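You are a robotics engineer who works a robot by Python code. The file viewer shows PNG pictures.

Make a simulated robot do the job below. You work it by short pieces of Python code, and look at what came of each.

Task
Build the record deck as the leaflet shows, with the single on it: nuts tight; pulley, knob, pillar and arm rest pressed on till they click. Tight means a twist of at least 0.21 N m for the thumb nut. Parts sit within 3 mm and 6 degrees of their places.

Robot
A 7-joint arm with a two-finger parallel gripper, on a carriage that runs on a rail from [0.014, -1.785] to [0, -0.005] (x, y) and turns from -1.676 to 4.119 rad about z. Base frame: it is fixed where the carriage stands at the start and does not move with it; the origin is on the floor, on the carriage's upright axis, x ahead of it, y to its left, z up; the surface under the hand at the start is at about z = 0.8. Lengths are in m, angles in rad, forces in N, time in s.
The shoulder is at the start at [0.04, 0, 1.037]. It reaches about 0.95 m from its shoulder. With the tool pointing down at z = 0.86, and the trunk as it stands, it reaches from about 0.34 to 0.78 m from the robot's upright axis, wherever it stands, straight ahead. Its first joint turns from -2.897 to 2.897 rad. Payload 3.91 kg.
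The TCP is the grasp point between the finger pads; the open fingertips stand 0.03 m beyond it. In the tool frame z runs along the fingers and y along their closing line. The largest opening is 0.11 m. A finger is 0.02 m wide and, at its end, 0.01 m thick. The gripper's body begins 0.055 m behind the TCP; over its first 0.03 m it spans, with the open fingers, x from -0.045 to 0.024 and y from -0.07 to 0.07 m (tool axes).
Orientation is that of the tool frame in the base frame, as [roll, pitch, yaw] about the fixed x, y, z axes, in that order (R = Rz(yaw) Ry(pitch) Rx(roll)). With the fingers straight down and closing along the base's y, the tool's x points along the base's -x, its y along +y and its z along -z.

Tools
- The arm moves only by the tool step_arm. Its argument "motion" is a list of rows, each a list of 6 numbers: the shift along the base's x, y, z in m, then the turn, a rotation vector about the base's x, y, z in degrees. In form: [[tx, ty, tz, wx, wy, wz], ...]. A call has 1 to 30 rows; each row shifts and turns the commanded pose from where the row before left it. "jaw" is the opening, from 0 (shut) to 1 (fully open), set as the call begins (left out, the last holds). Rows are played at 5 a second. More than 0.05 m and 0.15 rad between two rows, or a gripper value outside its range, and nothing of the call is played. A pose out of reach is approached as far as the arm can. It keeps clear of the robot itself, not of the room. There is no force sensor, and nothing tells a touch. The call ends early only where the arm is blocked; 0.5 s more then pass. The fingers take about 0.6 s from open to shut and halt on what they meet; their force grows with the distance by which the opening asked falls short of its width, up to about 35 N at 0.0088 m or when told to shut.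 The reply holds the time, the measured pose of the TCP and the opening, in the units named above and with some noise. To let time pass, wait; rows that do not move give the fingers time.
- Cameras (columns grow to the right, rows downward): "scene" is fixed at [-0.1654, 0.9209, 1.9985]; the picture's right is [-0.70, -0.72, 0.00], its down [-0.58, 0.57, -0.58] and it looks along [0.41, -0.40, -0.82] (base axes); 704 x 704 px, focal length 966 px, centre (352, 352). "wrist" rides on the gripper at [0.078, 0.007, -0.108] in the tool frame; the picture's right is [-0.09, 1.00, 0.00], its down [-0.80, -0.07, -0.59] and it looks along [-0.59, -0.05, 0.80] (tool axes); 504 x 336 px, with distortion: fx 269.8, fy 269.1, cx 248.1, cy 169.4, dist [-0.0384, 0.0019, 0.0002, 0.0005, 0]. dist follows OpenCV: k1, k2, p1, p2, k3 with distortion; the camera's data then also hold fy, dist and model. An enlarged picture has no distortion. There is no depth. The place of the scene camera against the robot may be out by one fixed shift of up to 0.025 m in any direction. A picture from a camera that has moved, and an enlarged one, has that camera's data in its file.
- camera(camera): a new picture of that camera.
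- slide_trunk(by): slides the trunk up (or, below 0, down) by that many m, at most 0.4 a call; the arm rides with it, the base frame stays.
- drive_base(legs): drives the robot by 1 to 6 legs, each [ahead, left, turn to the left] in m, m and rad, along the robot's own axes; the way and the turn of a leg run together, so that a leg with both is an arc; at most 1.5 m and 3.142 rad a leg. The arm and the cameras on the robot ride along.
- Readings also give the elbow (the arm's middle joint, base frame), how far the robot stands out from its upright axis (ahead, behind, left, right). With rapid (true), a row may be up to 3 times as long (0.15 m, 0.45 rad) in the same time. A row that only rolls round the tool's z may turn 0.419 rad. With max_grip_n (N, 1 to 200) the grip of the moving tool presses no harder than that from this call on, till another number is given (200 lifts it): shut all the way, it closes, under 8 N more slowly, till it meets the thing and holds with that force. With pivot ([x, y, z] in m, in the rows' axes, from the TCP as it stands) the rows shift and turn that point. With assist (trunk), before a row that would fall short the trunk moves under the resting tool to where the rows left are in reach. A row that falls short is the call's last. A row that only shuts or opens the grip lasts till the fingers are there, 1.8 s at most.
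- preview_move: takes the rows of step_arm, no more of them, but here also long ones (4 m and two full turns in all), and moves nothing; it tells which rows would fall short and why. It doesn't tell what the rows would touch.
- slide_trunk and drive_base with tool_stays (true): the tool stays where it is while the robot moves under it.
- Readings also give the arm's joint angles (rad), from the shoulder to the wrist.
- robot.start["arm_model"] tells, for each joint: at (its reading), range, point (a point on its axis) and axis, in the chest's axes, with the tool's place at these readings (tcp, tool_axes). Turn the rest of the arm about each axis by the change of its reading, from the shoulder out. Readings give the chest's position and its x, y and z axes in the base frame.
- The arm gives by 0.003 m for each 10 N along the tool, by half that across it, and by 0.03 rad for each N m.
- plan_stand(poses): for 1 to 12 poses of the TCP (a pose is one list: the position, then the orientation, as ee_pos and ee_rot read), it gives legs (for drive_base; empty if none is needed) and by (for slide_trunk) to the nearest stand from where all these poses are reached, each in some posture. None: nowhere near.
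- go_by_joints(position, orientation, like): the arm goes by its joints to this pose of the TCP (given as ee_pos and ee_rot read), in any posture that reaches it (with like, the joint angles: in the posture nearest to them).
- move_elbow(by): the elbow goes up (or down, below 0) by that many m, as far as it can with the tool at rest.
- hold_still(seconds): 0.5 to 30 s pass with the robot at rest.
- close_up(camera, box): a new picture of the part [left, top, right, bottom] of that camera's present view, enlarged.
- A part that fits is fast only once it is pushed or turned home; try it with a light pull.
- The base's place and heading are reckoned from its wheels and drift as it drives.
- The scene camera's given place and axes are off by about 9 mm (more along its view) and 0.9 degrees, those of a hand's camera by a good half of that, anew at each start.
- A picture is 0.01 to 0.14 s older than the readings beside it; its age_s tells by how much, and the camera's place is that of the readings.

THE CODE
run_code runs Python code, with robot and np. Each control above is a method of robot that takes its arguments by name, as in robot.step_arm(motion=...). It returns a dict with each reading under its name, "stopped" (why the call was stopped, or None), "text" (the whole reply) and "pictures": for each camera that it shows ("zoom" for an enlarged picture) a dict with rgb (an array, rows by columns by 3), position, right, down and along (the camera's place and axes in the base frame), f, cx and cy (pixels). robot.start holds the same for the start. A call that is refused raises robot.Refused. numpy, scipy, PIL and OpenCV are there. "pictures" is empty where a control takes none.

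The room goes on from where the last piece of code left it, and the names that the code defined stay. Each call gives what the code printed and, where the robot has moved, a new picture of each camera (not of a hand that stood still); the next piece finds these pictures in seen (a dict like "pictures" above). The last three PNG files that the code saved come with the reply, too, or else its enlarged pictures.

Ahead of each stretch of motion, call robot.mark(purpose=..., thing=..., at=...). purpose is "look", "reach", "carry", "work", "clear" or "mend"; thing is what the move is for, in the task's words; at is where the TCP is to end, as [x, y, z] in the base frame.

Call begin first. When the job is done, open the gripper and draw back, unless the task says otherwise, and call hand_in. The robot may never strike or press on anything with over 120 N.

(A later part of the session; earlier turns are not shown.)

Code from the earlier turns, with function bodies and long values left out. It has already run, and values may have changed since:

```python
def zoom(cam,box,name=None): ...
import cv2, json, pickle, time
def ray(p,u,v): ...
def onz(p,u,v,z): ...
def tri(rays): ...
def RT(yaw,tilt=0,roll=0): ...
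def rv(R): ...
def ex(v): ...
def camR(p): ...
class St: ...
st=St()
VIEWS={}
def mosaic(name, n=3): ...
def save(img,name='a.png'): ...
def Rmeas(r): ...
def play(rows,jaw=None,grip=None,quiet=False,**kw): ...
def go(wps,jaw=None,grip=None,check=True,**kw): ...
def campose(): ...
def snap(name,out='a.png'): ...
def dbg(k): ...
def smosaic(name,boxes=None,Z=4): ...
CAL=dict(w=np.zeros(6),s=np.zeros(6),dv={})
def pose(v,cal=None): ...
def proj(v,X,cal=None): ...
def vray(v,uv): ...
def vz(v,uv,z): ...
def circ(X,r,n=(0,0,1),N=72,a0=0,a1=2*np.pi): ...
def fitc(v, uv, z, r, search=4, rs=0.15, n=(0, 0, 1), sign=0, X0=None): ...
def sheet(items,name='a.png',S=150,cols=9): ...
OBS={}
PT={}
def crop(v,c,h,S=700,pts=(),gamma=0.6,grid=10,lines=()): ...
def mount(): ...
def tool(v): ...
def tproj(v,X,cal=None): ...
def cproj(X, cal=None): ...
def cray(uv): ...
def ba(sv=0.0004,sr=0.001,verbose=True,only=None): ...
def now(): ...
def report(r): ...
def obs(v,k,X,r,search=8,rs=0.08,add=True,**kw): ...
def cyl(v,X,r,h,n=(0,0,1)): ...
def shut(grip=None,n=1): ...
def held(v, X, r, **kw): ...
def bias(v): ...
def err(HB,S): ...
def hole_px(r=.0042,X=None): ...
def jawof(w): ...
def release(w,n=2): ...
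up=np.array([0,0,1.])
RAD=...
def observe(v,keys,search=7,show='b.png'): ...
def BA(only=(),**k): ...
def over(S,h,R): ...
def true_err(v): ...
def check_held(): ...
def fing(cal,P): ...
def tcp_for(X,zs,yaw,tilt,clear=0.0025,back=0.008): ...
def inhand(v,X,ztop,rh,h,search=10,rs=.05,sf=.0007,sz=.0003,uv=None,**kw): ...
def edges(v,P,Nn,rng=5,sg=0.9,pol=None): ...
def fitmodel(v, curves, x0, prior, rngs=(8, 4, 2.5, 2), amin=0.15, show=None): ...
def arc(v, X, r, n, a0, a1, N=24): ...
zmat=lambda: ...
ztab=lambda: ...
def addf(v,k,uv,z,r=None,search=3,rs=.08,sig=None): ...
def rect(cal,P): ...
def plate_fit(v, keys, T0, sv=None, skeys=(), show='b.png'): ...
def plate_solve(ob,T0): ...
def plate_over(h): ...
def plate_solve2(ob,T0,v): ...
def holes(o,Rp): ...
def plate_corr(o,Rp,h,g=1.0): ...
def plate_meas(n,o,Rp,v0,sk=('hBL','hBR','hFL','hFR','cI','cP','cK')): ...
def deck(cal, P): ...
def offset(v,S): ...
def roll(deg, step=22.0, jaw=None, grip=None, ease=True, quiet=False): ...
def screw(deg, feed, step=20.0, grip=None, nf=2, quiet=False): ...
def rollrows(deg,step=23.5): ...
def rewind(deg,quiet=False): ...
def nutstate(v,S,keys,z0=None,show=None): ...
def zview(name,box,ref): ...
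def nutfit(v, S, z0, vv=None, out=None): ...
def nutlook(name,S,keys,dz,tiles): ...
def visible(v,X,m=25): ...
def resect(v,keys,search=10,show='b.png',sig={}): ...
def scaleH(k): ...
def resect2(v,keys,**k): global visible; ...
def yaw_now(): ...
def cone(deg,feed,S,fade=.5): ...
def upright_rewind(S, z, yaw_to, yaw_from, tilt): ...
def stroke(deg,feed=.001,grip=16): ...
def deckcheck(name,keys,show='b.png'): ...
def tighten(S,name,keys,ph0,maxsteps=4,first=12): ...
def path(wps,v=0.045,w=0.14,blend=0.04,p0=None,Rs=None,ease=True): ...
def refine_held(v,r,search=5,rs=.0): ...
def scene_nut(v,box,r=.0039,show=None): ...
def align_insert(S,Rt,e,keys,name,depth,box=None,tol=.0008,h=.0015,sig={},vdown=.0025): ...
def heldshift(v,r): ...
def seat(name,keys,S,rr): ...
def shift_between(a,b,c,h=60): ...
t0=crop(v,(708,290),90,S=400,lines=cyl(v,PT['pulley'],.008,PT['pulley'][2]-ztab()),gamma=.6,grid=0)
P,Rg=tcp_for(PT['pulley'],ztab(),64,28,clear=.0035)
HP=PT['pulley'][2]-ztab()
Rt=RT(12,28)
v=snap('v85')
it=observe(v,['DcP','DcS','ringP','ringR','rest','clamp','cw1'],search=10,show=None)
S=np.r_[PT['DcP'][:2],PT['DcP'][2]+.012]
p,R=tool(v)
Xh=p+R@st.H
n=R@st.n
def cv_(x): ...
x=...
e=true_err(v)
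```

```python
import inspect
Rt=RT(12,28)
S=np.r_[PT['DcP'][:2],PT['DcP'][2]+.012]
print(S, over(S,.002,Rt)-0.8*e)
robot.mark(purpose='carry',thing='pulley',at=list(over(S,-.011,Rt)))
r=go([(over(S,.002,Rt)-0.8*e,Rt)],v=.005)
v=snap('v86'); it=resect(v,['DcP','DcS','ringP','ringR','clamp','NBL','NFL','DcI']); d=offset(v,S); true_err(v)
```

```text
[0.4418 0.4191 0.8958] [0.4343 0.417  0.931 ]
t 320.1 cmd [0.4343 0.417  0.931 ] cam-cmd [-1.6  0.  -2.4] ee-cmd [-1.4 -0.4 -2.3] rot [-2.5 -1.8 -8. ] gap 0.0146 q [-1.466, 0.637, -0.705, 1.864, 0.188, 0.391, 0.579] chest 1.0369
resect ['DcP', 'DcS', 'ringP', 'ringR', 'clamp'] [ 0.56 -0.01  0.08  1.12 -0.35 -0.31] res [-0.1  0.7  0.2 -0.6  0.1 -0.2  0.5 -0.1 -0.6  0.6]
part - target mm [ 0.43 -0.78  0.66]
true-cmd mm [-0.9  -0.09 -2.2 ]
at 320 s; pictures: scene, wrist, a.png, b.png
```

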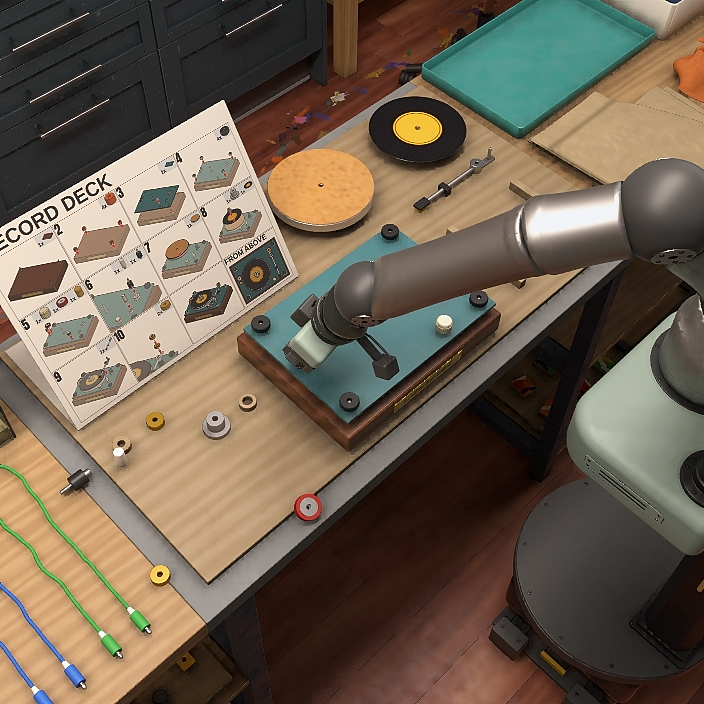

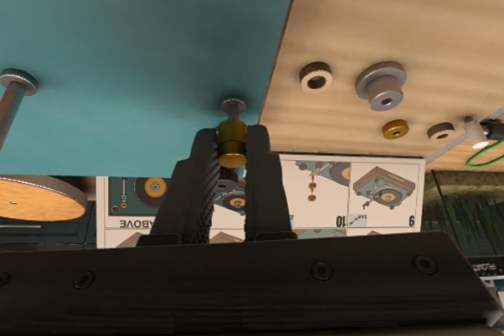

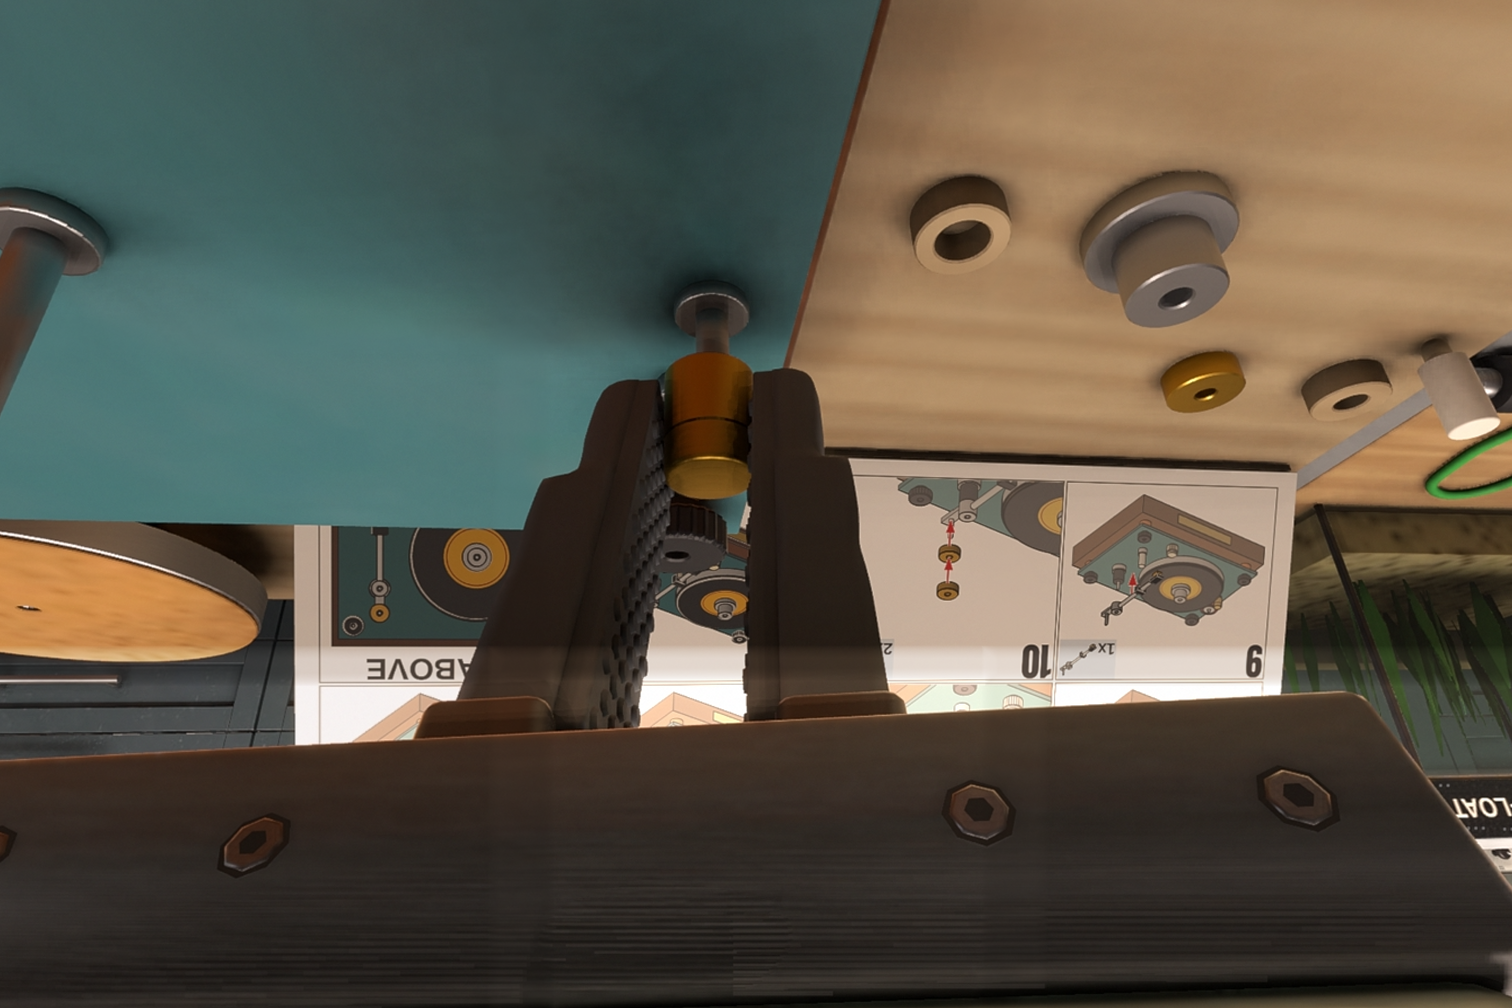

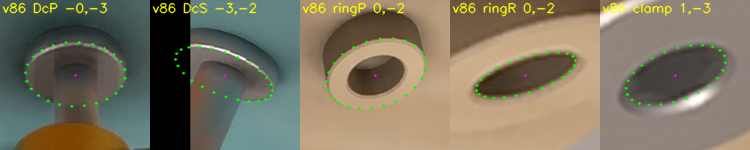

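```python
corr=np.array([-.0005,.0006,0])
r=go([(st.p+corr,Rt),(st.p+corr-(d[2]+.009)*up,Rt)],v=.0025,blend=.0005)
v=snap('v87'); it=resect(v,['DcS','ringP','ringR','clamp']); d=offset(v,S); true_err(v); print(heldshift(v,.0076))
```

```text
t 321.7 cmd [0.4338 0.4176 0.9213] cam-cmd [-1.8 -0.4 -0.9] ee-cmd [-3.1  0.1 -1. ] rot [ 0.2 -1.4 -7.9] gap 0.0146 q [-1.463, 0.651, -0.695, 1.868, 0.195, 0.374, 0.583] chest 1.0369
resect ['DcS', 'ringP', 'ringR', 'clamp'] [0.04 0.45 0.02 0.15 0.09 0.12] res [-0.  -0.   0.6 -0.2 -0.  -0.4 -0.3  0.6]
part - target mm [-0.87 -0.1  -7.69]
true-cmd mm [-1.7  -0.01 -0.89]
held shift px [ 0.6 -0.5]
[ 0.6236 -0.4566]
at 322 s; pictures: scene, wrist, a.png, b.png
```

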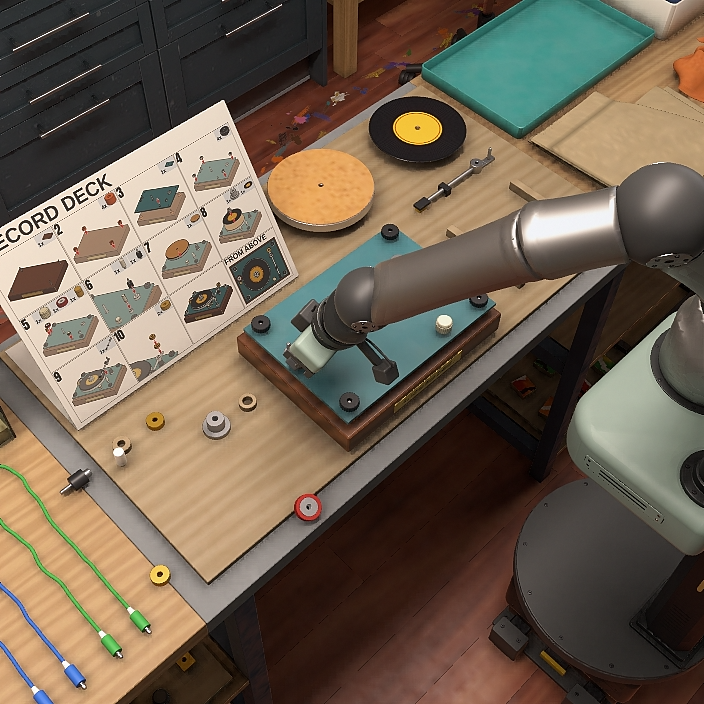

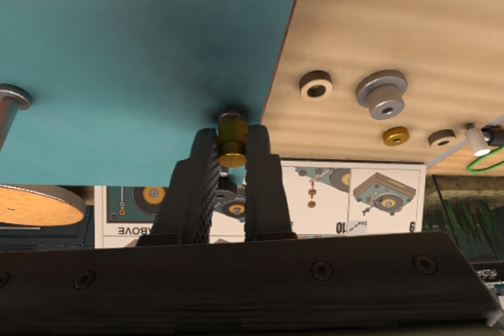

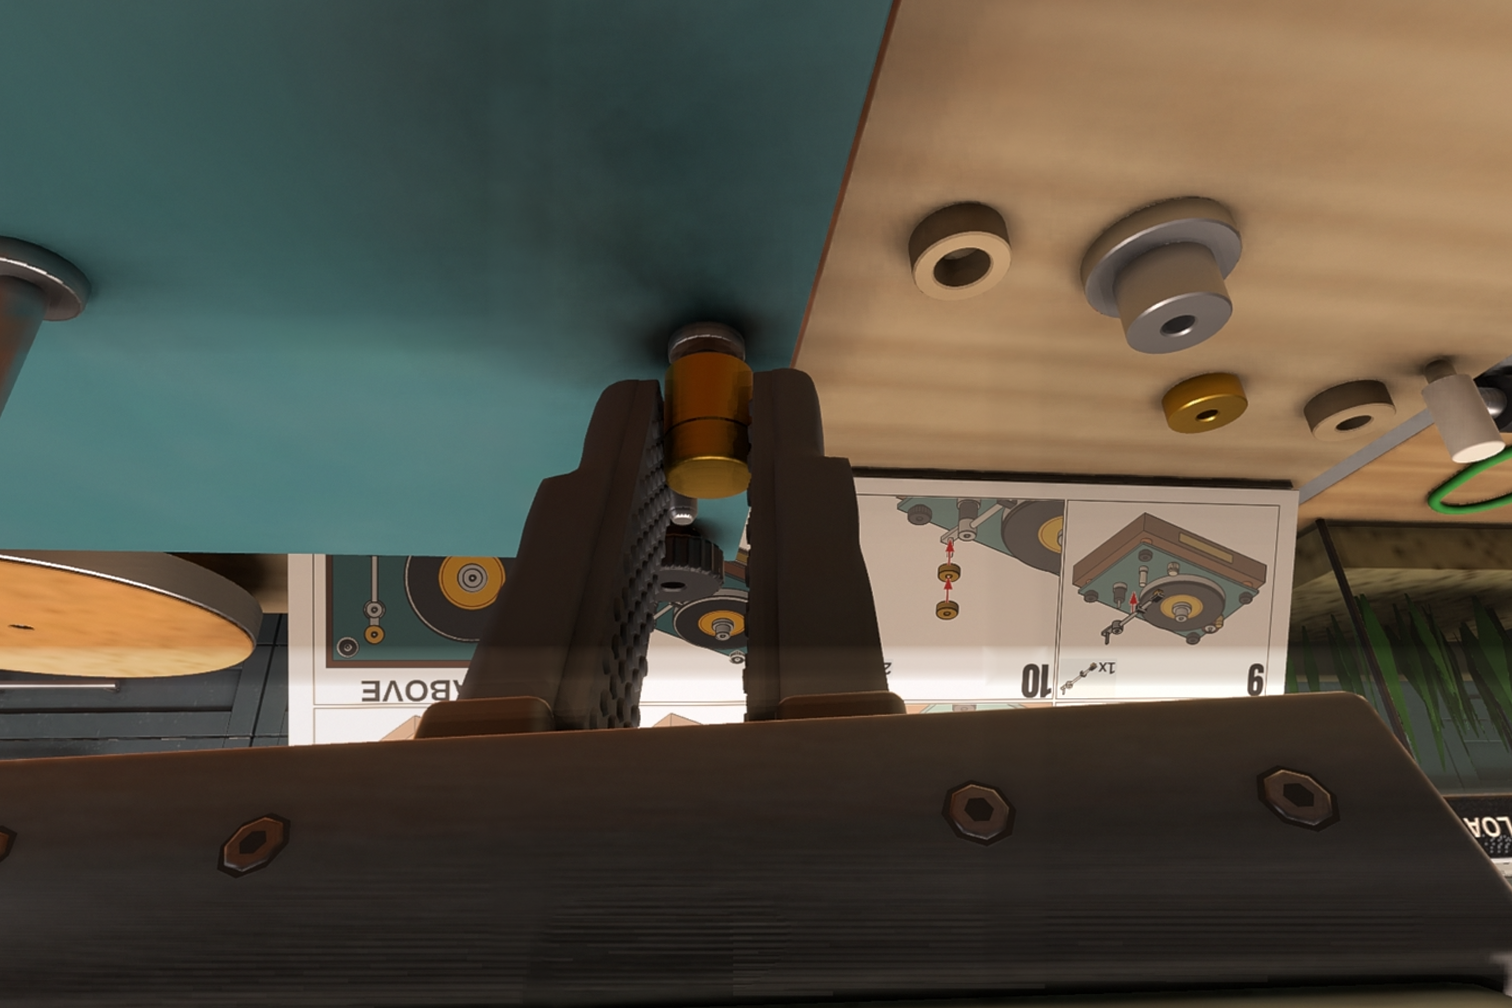

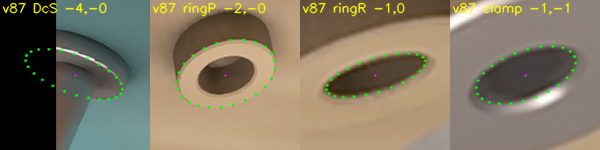

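```python
robot.mark(purpose='work',thing='pulley',at=list(st.p-.0105*up))
ptouch=st.p+np.array([.0003,0,-.0043])
fw=np.array([np.cos(np.radians(12)),np.sin(np.radians(12)),0])
r=go([(ptouch,Rt),(ptouch-.0062*up+.0008*fw,Rt)],v=.002,blend=.0005)
v=snap('v88'); it=resect(v,['ringP','ringR','clamp']); d=offset(v,S); true_err(v); print(heldshift(v,.0076))
```

```text
t 323.2 cmd [0.4349 0.4178 0.9108] cam-cmd [-2.   0.2  5.2] ee-cmd [-4.6 -1.   5.3] rot [ 4.2 -3.9 -6.1] gap 0.0146 q [-1.454, 0.656, -0.686, 1.873, 0.199, 0.358, 0.579] chest 1.0379
resect ['ringP', 'ringR', 'clamp'] [-0.25 -0.24  0.17  0.42 -0.05  0.15] res [-0.4 -0.9  0.5  0.2 -0.1  0.6]
part - target mm [ -0.16   0.14 -11.91]
true-cmd mm [-2.07  0.07  5.39]
held shift px [ 0.8 -0.3]
[ 0.7994 -0.3025]
at 323 s; pictures: scene, wrist, a.png, b.png
```

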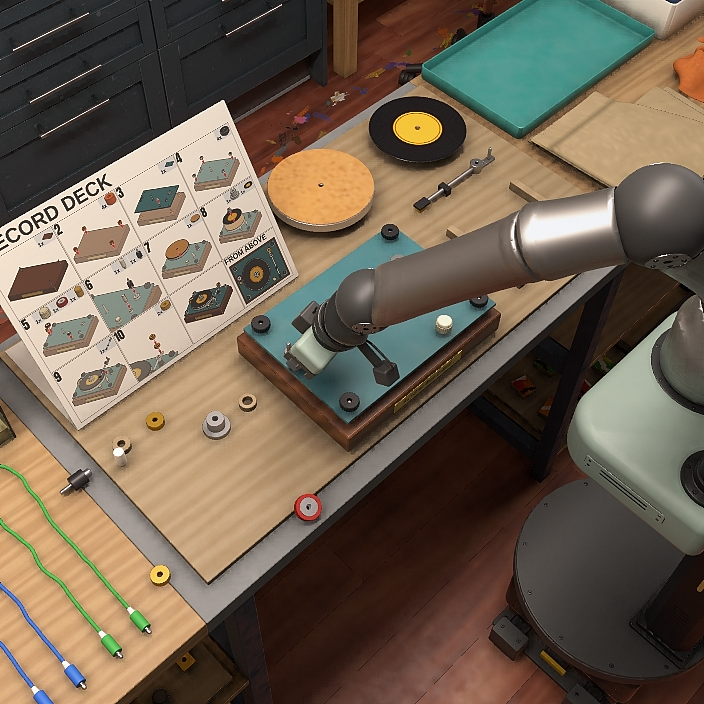

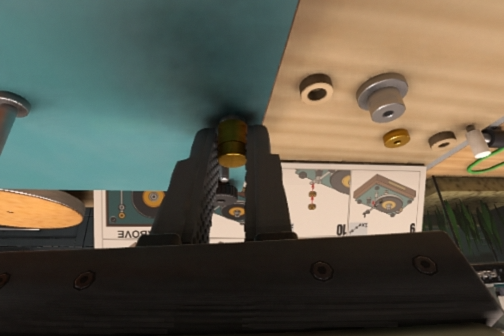

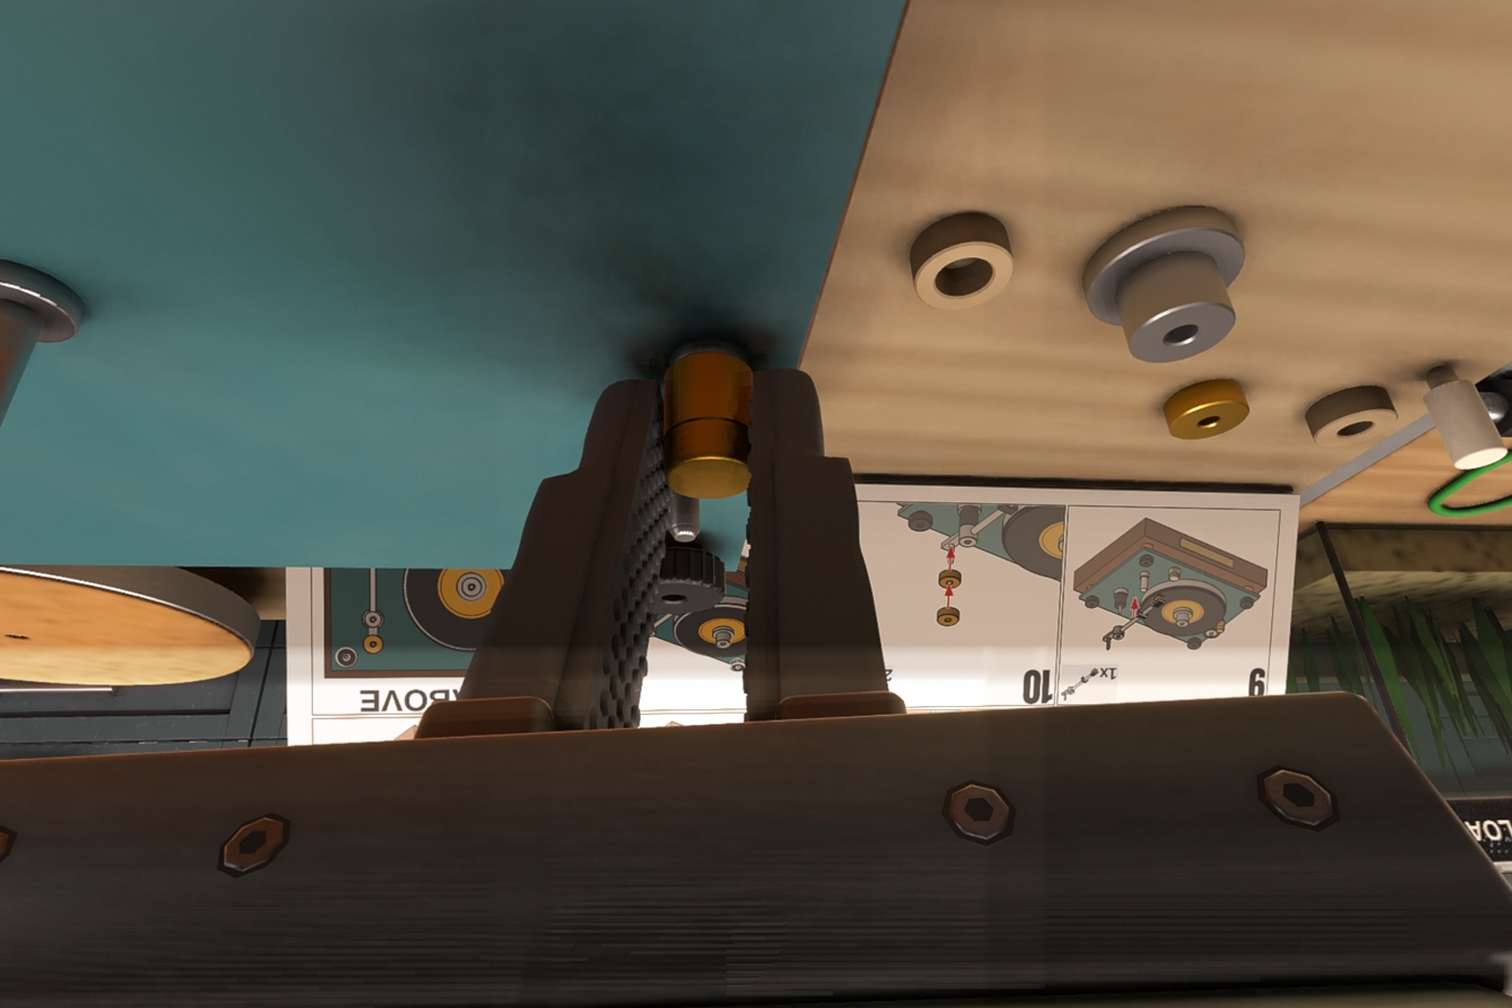

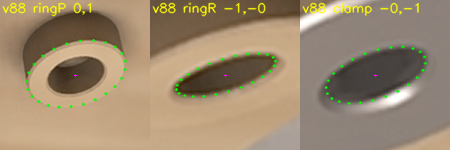

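```python
r=go([(ptouch+.0032*up-.0003*fw,Rt)],v=.003)
v=snap('v89'); it=resect(v,['ringP','ringR','clamp']); d=offset(v,S); true_err(v); print(heldshift(v,.0076))
```

```text
t 324.3 cmd [0.4338 0.4176 0.9202] cam-cmd [-3.4 -0.7 -3.6] ee-cmd [-3.3 -0.6 -4. ] rot [ 2.8 -1.6 -5.8] gap 0.0146 q [-1.456, 0.653, -0.688, 1.871, 0.197, 0.365, 0.581] chest 1.0365
resect ['ringP', 'ringR', 'clamp'] [ 1.69  0.33 -0.06 -0.16  0.06 -0.52] res [ 1.  -0.2 -0.7 -0.5 -0.1  0.8]
part - target mm [ -0.82  -0.52 -11.59]
true-cmd mm [-1.66 -0.37 -3.69]
held shift px [ 0.7 -0.3]
[ 0.746  -0.3482]
at 324 s; pictures: scene, wrist, a.png, b.png
```

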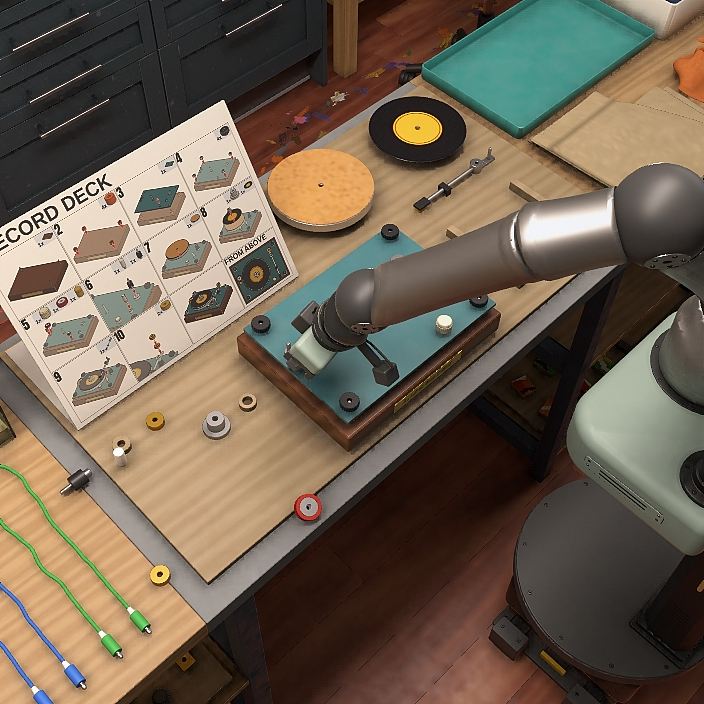

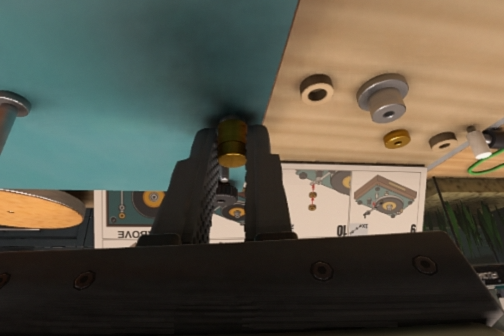

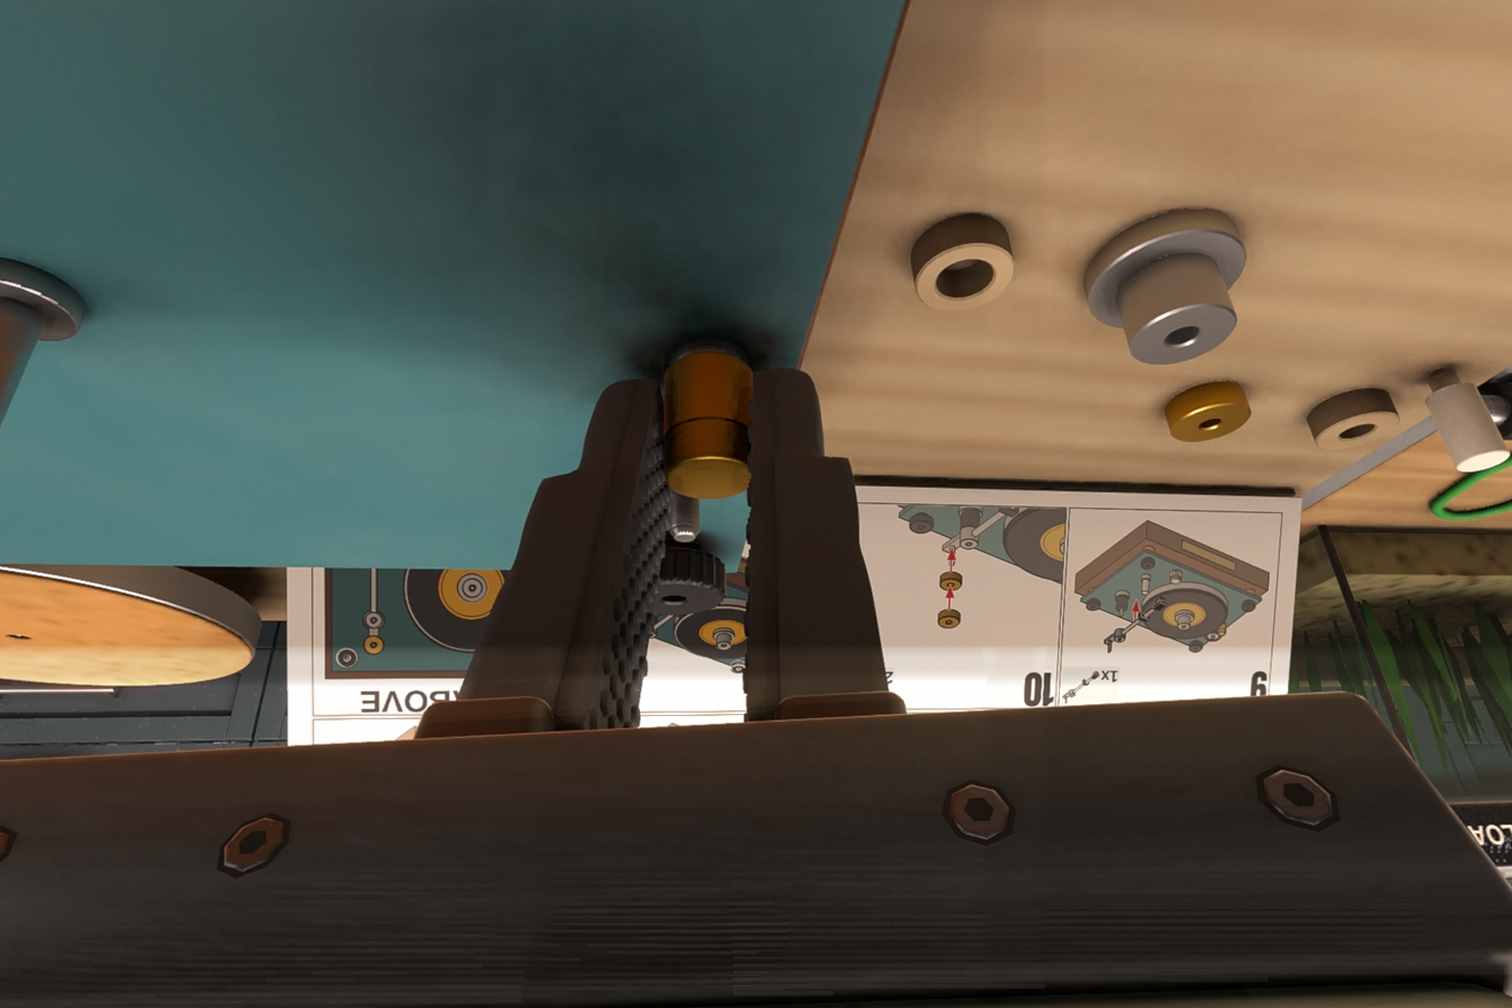

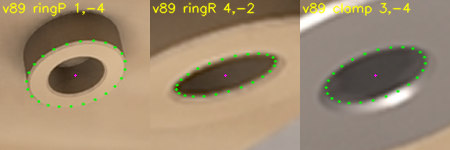

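```python
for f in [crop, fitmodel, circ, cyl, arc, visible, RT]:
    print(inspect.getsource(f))
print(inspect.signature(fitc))
X=np.array([.297,.545,.815])
for n,v in VIEWS.items():
    if visible(v,X,m=30):
        print(n, np.round(proj(v,X)), round(np.linalg.norm(X-pose(v)[0]),3), np.round(pose(v)[0],3), n in CAL['dv'])
```

```text
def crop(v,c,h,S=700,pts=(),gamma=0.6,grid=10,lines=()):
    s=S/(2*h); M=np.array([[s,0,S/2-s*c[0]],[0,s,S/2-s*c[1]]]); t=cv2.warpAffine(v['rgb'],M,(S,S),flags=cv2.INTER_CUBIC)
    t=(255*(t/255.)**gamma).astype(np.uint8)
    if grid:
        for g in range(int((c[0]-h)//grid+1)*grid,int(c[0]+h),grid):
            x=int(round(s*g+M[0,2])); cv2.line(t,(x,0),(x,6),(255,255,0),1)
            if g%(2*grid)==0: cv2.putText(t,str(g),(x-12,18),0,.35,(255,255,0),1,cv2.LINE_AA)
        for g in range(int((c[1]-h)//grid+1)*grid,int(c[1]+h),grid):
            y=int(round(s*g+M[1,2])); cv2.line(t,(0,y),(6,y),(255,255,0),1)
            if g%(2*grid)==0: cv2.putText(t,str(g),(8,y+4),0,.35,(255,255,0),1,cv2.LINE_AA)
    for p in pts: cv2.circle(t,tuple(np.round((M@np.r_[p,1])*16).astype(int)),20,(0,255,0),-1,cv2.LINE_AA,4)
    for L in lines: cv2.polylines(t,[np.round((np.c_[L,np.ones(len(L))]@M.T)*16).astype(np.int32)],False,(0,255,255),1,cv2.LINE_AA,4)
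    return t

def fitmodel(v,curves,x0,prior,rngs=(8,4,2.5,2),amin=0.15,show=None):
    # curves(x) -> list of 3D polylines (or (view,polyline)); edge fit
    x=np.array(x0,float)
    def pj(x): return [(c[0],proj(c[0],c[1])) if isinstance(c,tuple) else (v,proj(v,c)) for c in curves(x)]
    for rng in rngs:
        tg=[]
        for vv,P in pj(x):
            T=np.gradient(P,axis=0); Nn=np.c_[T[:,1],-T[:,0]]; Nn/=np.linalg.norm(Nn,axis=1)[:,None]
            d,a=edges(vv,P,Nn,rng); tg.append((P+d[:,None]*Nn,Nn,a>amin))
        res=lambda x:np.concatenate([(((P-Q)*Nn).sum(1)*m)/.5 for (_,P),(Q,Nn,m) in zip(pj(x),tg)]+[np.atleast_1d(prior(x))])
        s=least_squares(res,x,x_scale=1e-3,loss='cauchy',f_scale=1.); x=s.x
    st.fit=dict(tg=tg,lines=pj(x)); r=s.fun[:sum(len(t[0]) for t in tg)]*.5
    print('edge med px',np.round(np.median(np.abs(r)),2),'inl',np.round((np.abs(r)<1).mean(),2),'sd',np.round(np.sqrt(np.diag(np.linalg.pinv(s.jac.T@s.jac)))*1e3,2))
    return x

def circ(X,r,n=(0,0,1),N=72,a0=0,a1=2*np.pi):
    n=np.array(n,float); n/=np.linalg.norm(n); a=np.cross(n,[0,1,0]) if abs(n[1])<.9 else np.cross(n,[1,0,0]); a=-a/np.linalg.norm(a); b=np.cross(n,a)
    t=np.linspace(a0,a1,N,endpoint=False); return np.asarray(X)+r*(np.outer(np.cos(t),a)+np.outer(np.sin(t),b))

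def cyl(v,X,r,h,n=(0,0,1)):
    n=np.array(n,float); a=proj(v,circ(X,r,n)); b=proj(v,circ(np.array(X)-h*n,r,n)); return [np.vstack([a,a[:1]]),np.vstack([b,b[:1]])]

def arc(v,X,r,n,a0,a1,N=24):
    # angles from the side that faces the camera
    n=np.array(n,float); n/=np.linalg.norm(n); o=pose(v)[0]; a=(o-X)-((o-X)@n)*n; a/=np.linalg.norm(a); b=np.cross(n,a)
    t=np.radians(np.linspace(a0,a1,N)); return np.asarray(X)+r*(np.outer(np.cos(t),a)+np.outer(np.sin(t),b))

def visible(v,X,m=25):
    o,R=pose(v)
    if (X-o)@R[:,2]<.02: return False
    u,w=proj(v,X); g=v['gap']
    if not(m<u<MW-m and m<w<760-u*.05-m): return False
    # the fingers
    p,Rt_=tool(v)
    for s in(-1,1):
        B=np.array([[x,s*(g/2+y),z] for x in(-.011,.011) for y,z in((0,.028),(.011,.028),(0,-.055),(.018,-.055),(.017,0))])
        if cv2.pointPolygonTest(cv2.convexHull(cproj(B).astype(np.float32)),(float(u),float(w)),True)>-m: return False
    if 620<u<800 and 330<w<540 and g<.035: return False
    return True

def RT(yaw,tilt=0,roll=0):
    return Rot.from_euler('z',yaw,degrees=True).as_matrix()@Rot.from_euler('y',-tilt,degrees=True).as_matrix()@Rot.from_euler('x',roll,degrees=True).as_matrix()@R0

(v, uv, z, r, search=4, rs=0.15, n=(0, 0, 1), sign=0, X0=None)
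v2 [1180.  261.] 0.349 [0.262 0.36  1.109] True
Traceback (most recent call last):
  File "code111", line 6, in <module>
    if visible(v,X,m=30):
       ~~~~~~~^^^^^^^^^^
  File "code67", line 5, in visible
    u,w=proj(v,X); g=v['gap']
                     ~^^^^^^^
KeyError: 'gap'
at 324 s; pictures: none, as the robot has not moved
```

```python
def vis(v,X,m=30):
    if v['cam']!='wrist': return False
    return visible(v,X,m)
def views_of(X,m=30):
    out=[]
    for n,v in VIEWS.items():
        if vis(v,X,m):
            out.append(n); print(n, np.round(proj(v,X)), round(np.linalg.norm(X-pose(v)[0]),3), np.round(pose(v)[0],3), n in CAL['dv'])
    return out
X=np.array([.297,.545,.815]); L=views_of(X)
def tiles(names,X,hm,S=480,lines=None,cols=3,gamma=.7,out='a.png',grid=20):
    T=[]
    for n in names:
        v=VIEWS[n]; h=hm*v['f']/((X-pose(v)[0])@pose(v)[1][:,2])
        ls=[proj(v,c) for c in lines(v)] if lines else ()
        t=crop(v,proj(v,X),h,S=S,lines=ls,gamma=gamma,grid=grid); cv2.putText(t,n,(S-60,S-10),0,.6,(255,255,0),1,cv2.LINE_AA); T.append(t)
    cols=min(cols,len(T))
    while len(T)%cols: T.append(np.zeros_like(T[0]))
    save(np.vstack([np.hstack(T[i:i+cols]) for i in range(0,len(T),cols)]),out)
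s=smosaic('s89',[(220,420)])
tiles(['v2','v15','v16','v29','v60','s89'],X,.032)
```

```text
v2 [1180.  261.] 0.349 [0.262 0.36  1.109] True
v15 [1119.  313.] 0.292 [0.268 0.353 1.032] True
v16 [1191.  437.] 0.248 [0.269 0.354 0.971] True
v60 [700. 573.] 0.308 [0.373 0.335 1.028] True
v61 [700. 595.] 0.3 [0.374 0.337 1.016] False
v62 [697. 614.] 0.295 [0.373 0.335 1.008] False
v63 [134. 100.] 0.244 [0.407 0.456 1.013] False
v640 [113.  89.] 0.243 [0.406 0.452 1.011] False
v641 [125.  99.] 0.241 [0.407 0.456 1.011] False
v642 [110.  92.] 0.241 [0.406 0.453 1.009] False
v69 [1224.  542.] 0.389 [0.538 0.314 1.015] True
v70 [1243.  573.] 0.383 [0.54  0.314 1.   ] False
v71 [1248.  583.] 0.38 [0.54  0.315 0.995] False
v72 [164. 700.] 0.376 [0.599 0.437 1.011] False
v730 [168. 703.] 0.376 [0.598 0.436 1.013] False
v731 [163. 703.] 0.376 [0.599 0.437 1.012] False
v732 [160. 704.] 0.375 [0.598 0.437 1.01 ] False
at 324 s; pictures: a.png
```

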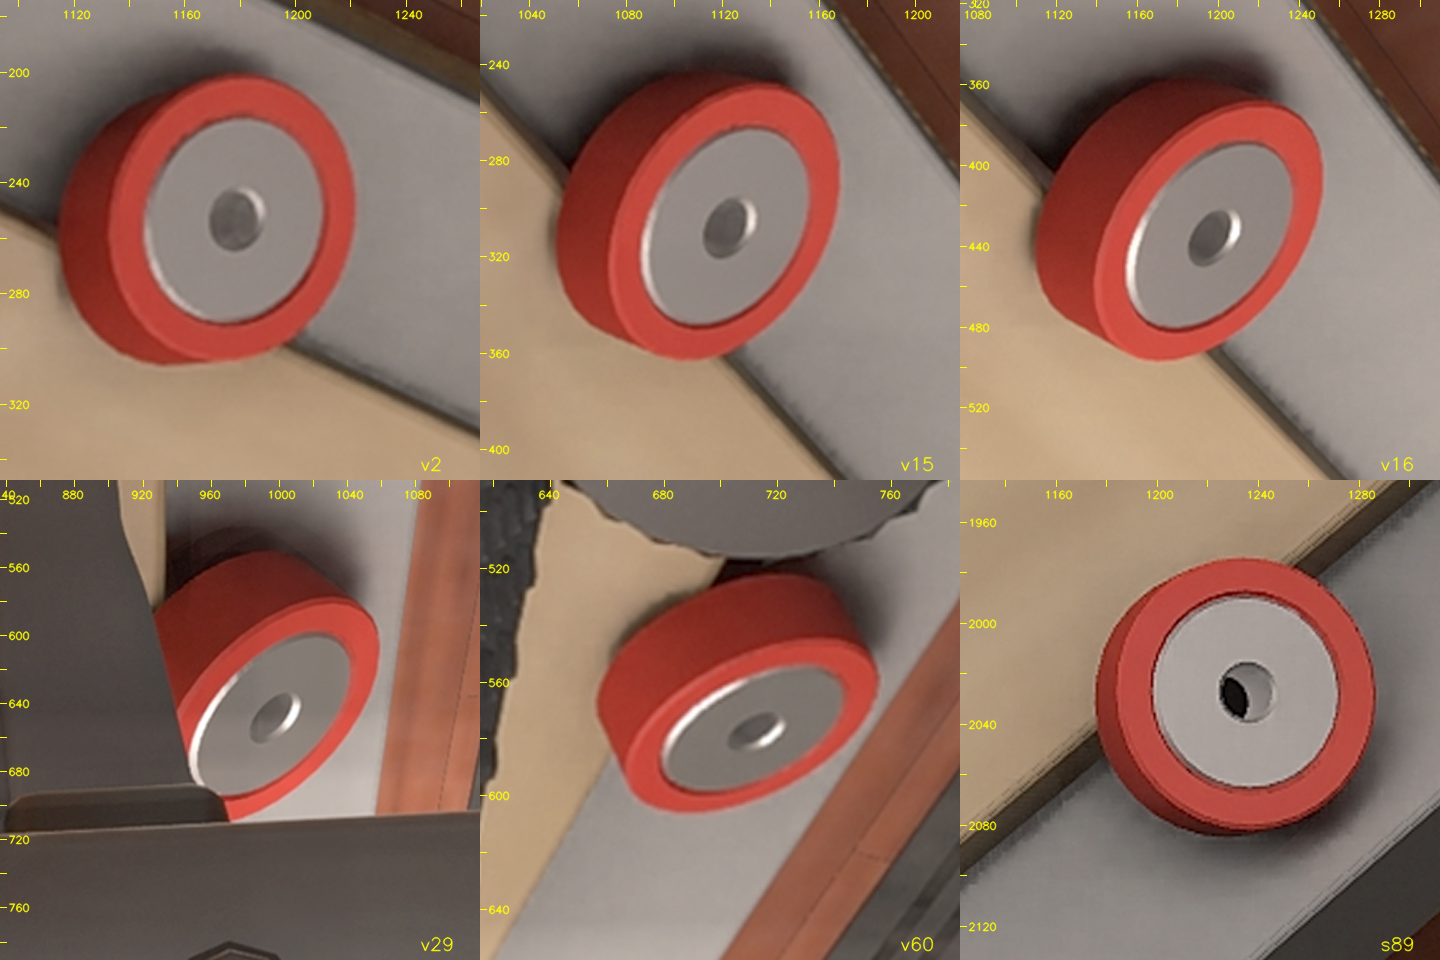

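```python
names=['v2','v15','v16','v60','s89']
uvs={'v2':(1178,253),'v15':(1123,308),'v16':(1197,436),'v60':(712,577),'s89':(1236,2027),'v29':(997,649)}
X0,er=tri([vray(VIEWS[n],uv) for n,uv in uvs.items()]); print(X0,np.round(np.array(er)*1e3,2))
def nrm(a,b): 
    n=np.array([-np.sin(a),np.sin(b),np.cos(a)*np.cos(b)]); return n/np.linalg.norm(n)
def idl(x,vs=names):
    n=nrm(x[3],x[4]); out=[]
    for k in vs:
        v=VIEWS[k]
        out+= [(v,arc(v,x[:3],x[5],n,0,355,60)),(v,arc(v,x[:3],x[7],n,0,355,40))]
        if k!='s89': out+=[(v,arc(v,x[:3]-x[6]*n,x[5],n,-70,70,24))]
    return out
x0=np.r_[X0,np.radians(25),0,.0188,.012,.0135]
x=fitmodel(None,idl,x0,lambda x:(x-x0)/np.array([.003]*3+[.2,.2,.003,.004,.003]))
print(np.round(x,4),np.degrees(x[3:5])); IDL=x
tiles(list(uvs),x[:3],.032,lines=lambda v:[c[1] for c in idl(x,[v['name']])])
```

```text
[0.2943 0.5392 0.8204] [0.21 0.18 0.52 0.24 0.59 0.13]
edge med px 0.53 inl 0.66 sd [0.02 0.05 0.05 3.1  2.52 0.03 0.06 0.03]
[ 0.2947  0.5392  0.8199  0.4783 -0.0141  0.0178  0.0109  0.0128] [27.4032 -0.8076]
at 324 s; pictures: a.png
```

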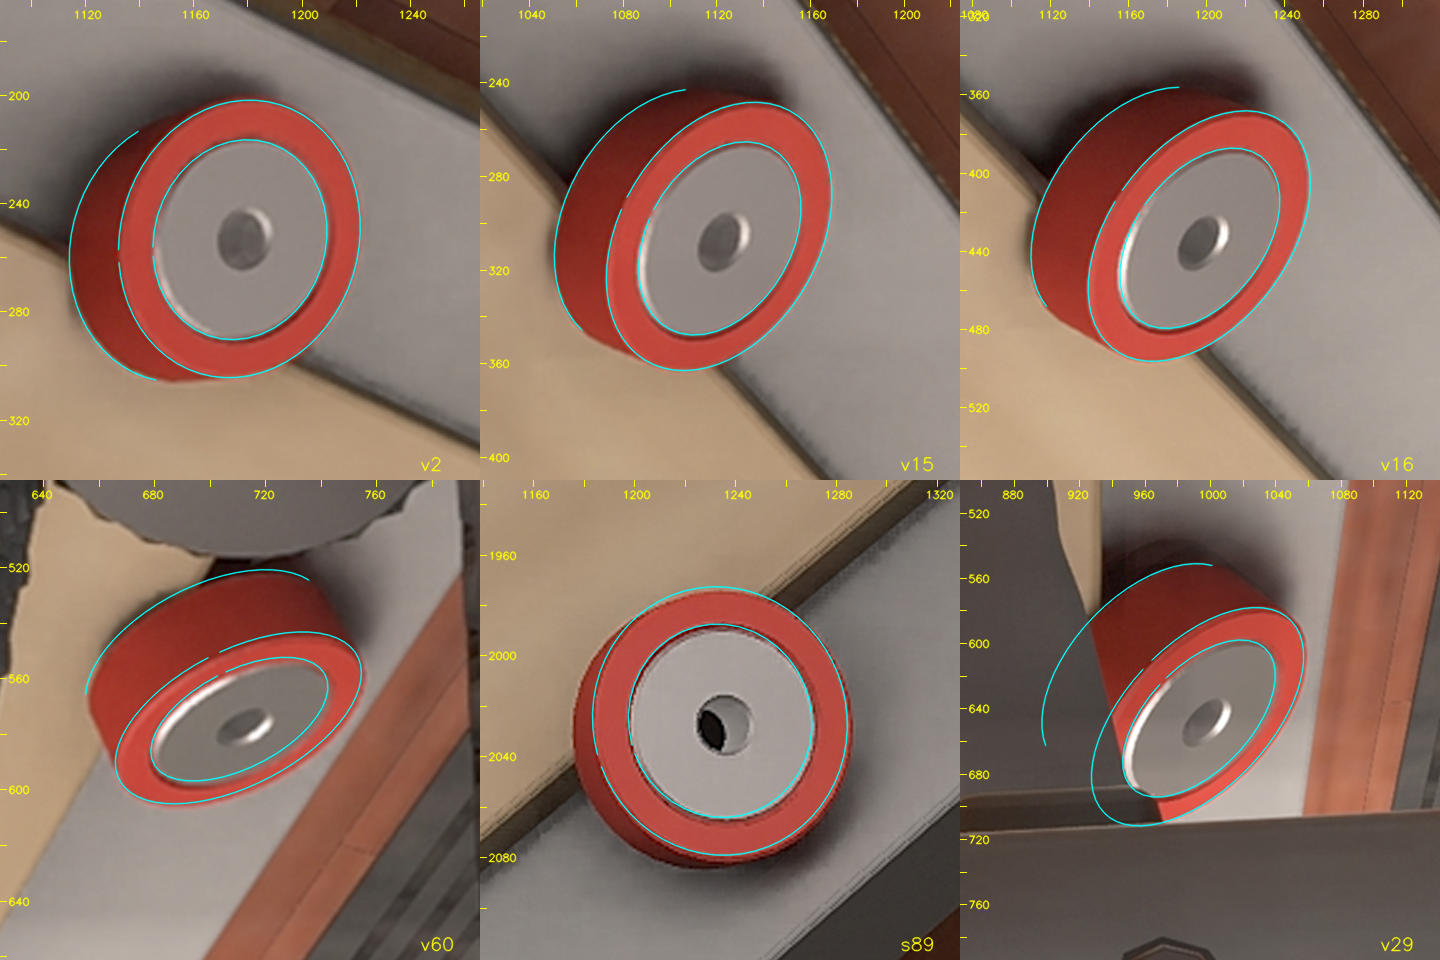

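```python
PT['PU']=np.r_[PT['DcP'][:2],.9047]; RAD['PU']=.0076
nI=nrm(IDL[3],0); XI=IDL[:3].copy(); Ri=RT(0,np.degrees(IDL[3]))
Pg=XI-.0088*nI+st.ztip*nI
Ph=Pg+.028*nI
robot.mark(purpose='clear',thing='pulley',at=list(st.p+.04*up))
release(.052)
robot.mark(purpose='reach',thing='idler',at=list(Pg))
r=go([(st.p+np.array([-.008,0,.045]),Rt,.025),(np.array([.30,.515,.955]),RT(4,27.5)),(Ph+.02*nI,Ri,.035),(Ph,Ri,.015)],blend=.03)
v=snap('v90')
```

```text
t 327.5 cmd [0.2731 0.5392 0.8616] cam-cmd [-1.4 -1.2 -1.6] ee-cmd [-2.7 -1.8 -1.7] rot [ 1.2 -2.8 -2.5] gap 0.0519 q [-1.791, 0.883, -0.679, 1.66, 0.07, 0.609, 1.297] chest 1.0369
at 328 s; pictures: scene, wrist, a.png
```

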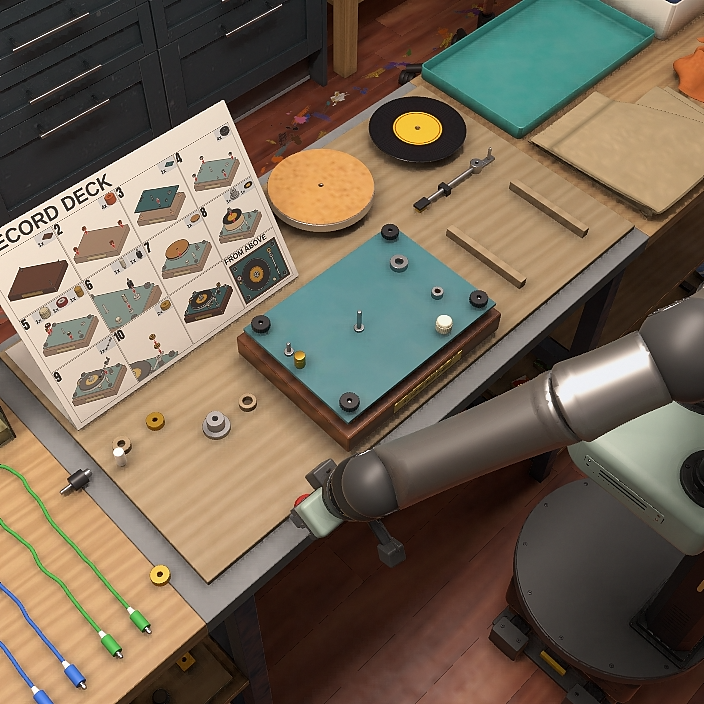

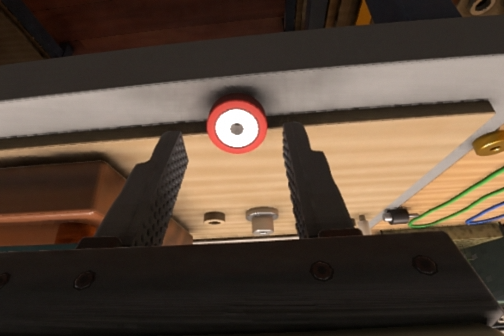

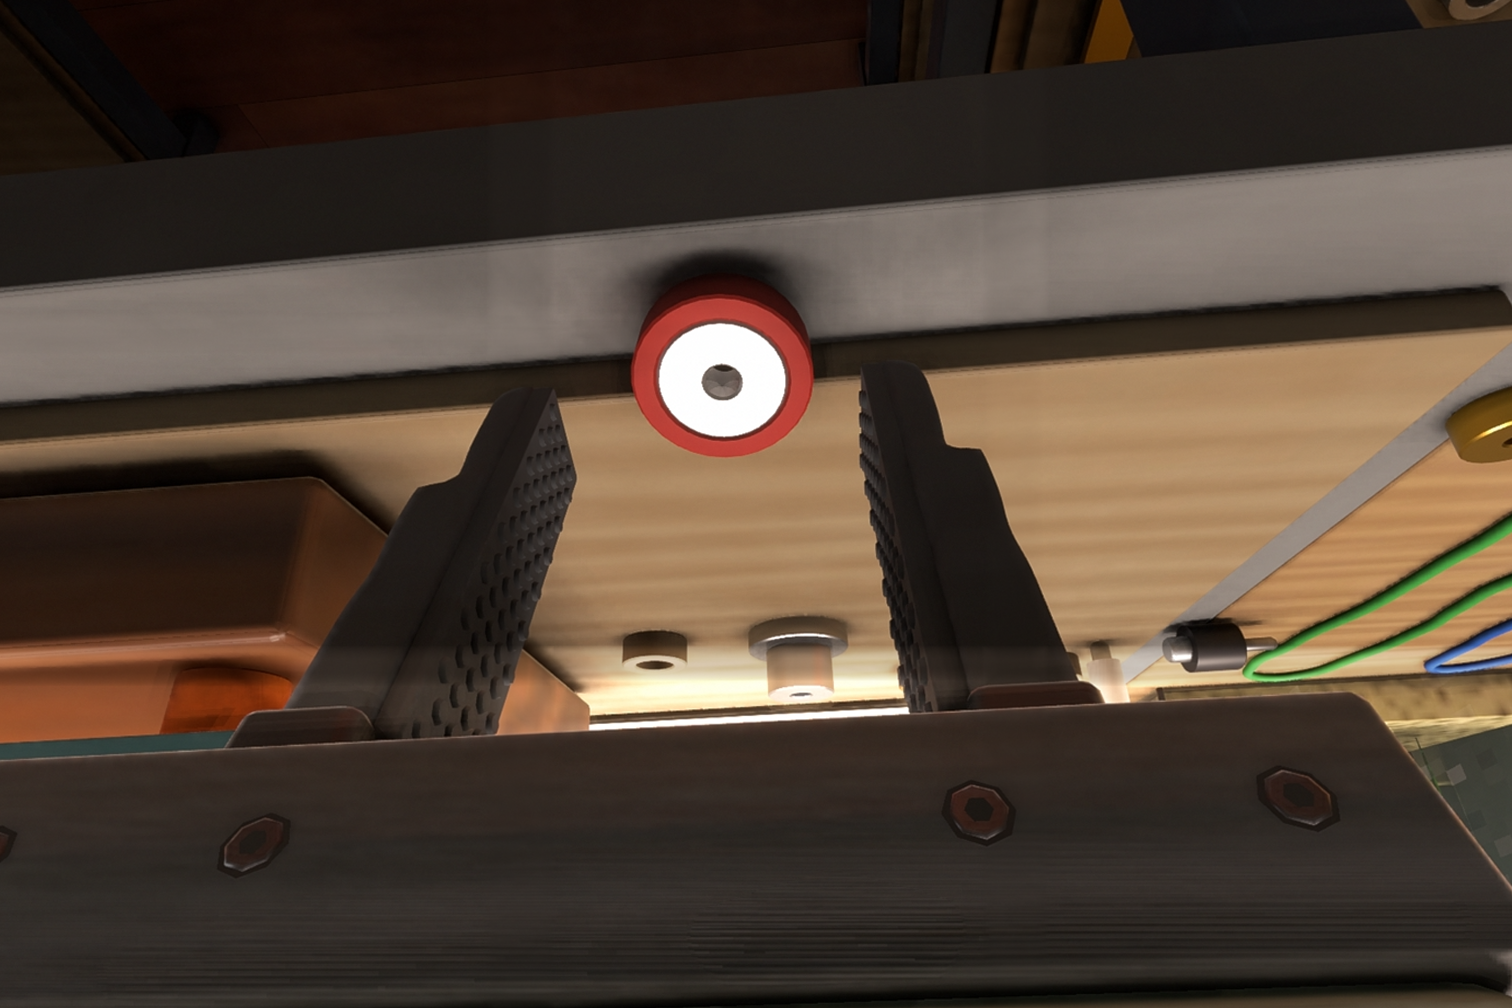

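```python
s=smosaic('s90',[(x,y) for y in (80,245,410) for x in (40,205,370)])
v=VIEWS['v90']
x0=IDL.copy()
x=fitmodel(None,lambda x:idl(x,['v90']),x0,lambda x:(x-x0)/np.array([.002]*3+[.03,.03,.0003,.001,.0005]))
print(np.round(x,4),np.degrees(x[3:5]))
p,R=tool(v); print('idler in tool',np.round(R.T@(x[:3]-p)*1e3,1),np.round(R.T@(IDL[:3]-p)*1e3,1))
tiles(['v90'],x[:3],.026,S=700,lines=lambda v:[c[1] for c in idl(x,[v['name']])])
# leaflet panel 5
save(crop(s,(70*4,335*4),200,S=900,grid=0,gamma=1),'b.png')
```

```text
edge med px 0.29 inl 0.9 sd [1.32 0.14 0.93 5.43 4.71 0.18 0.25 0.13]
[ 0.2944  0.5387  0.8197  0.4468 -0.0016  0.0178  0.0122  0.0127] [25.5981 -0.0944]
idler in tool [-1.4  0.7 46.2] [-1.8  1.2 46.2]
at 328 s; pictures: a.png, b.png
```

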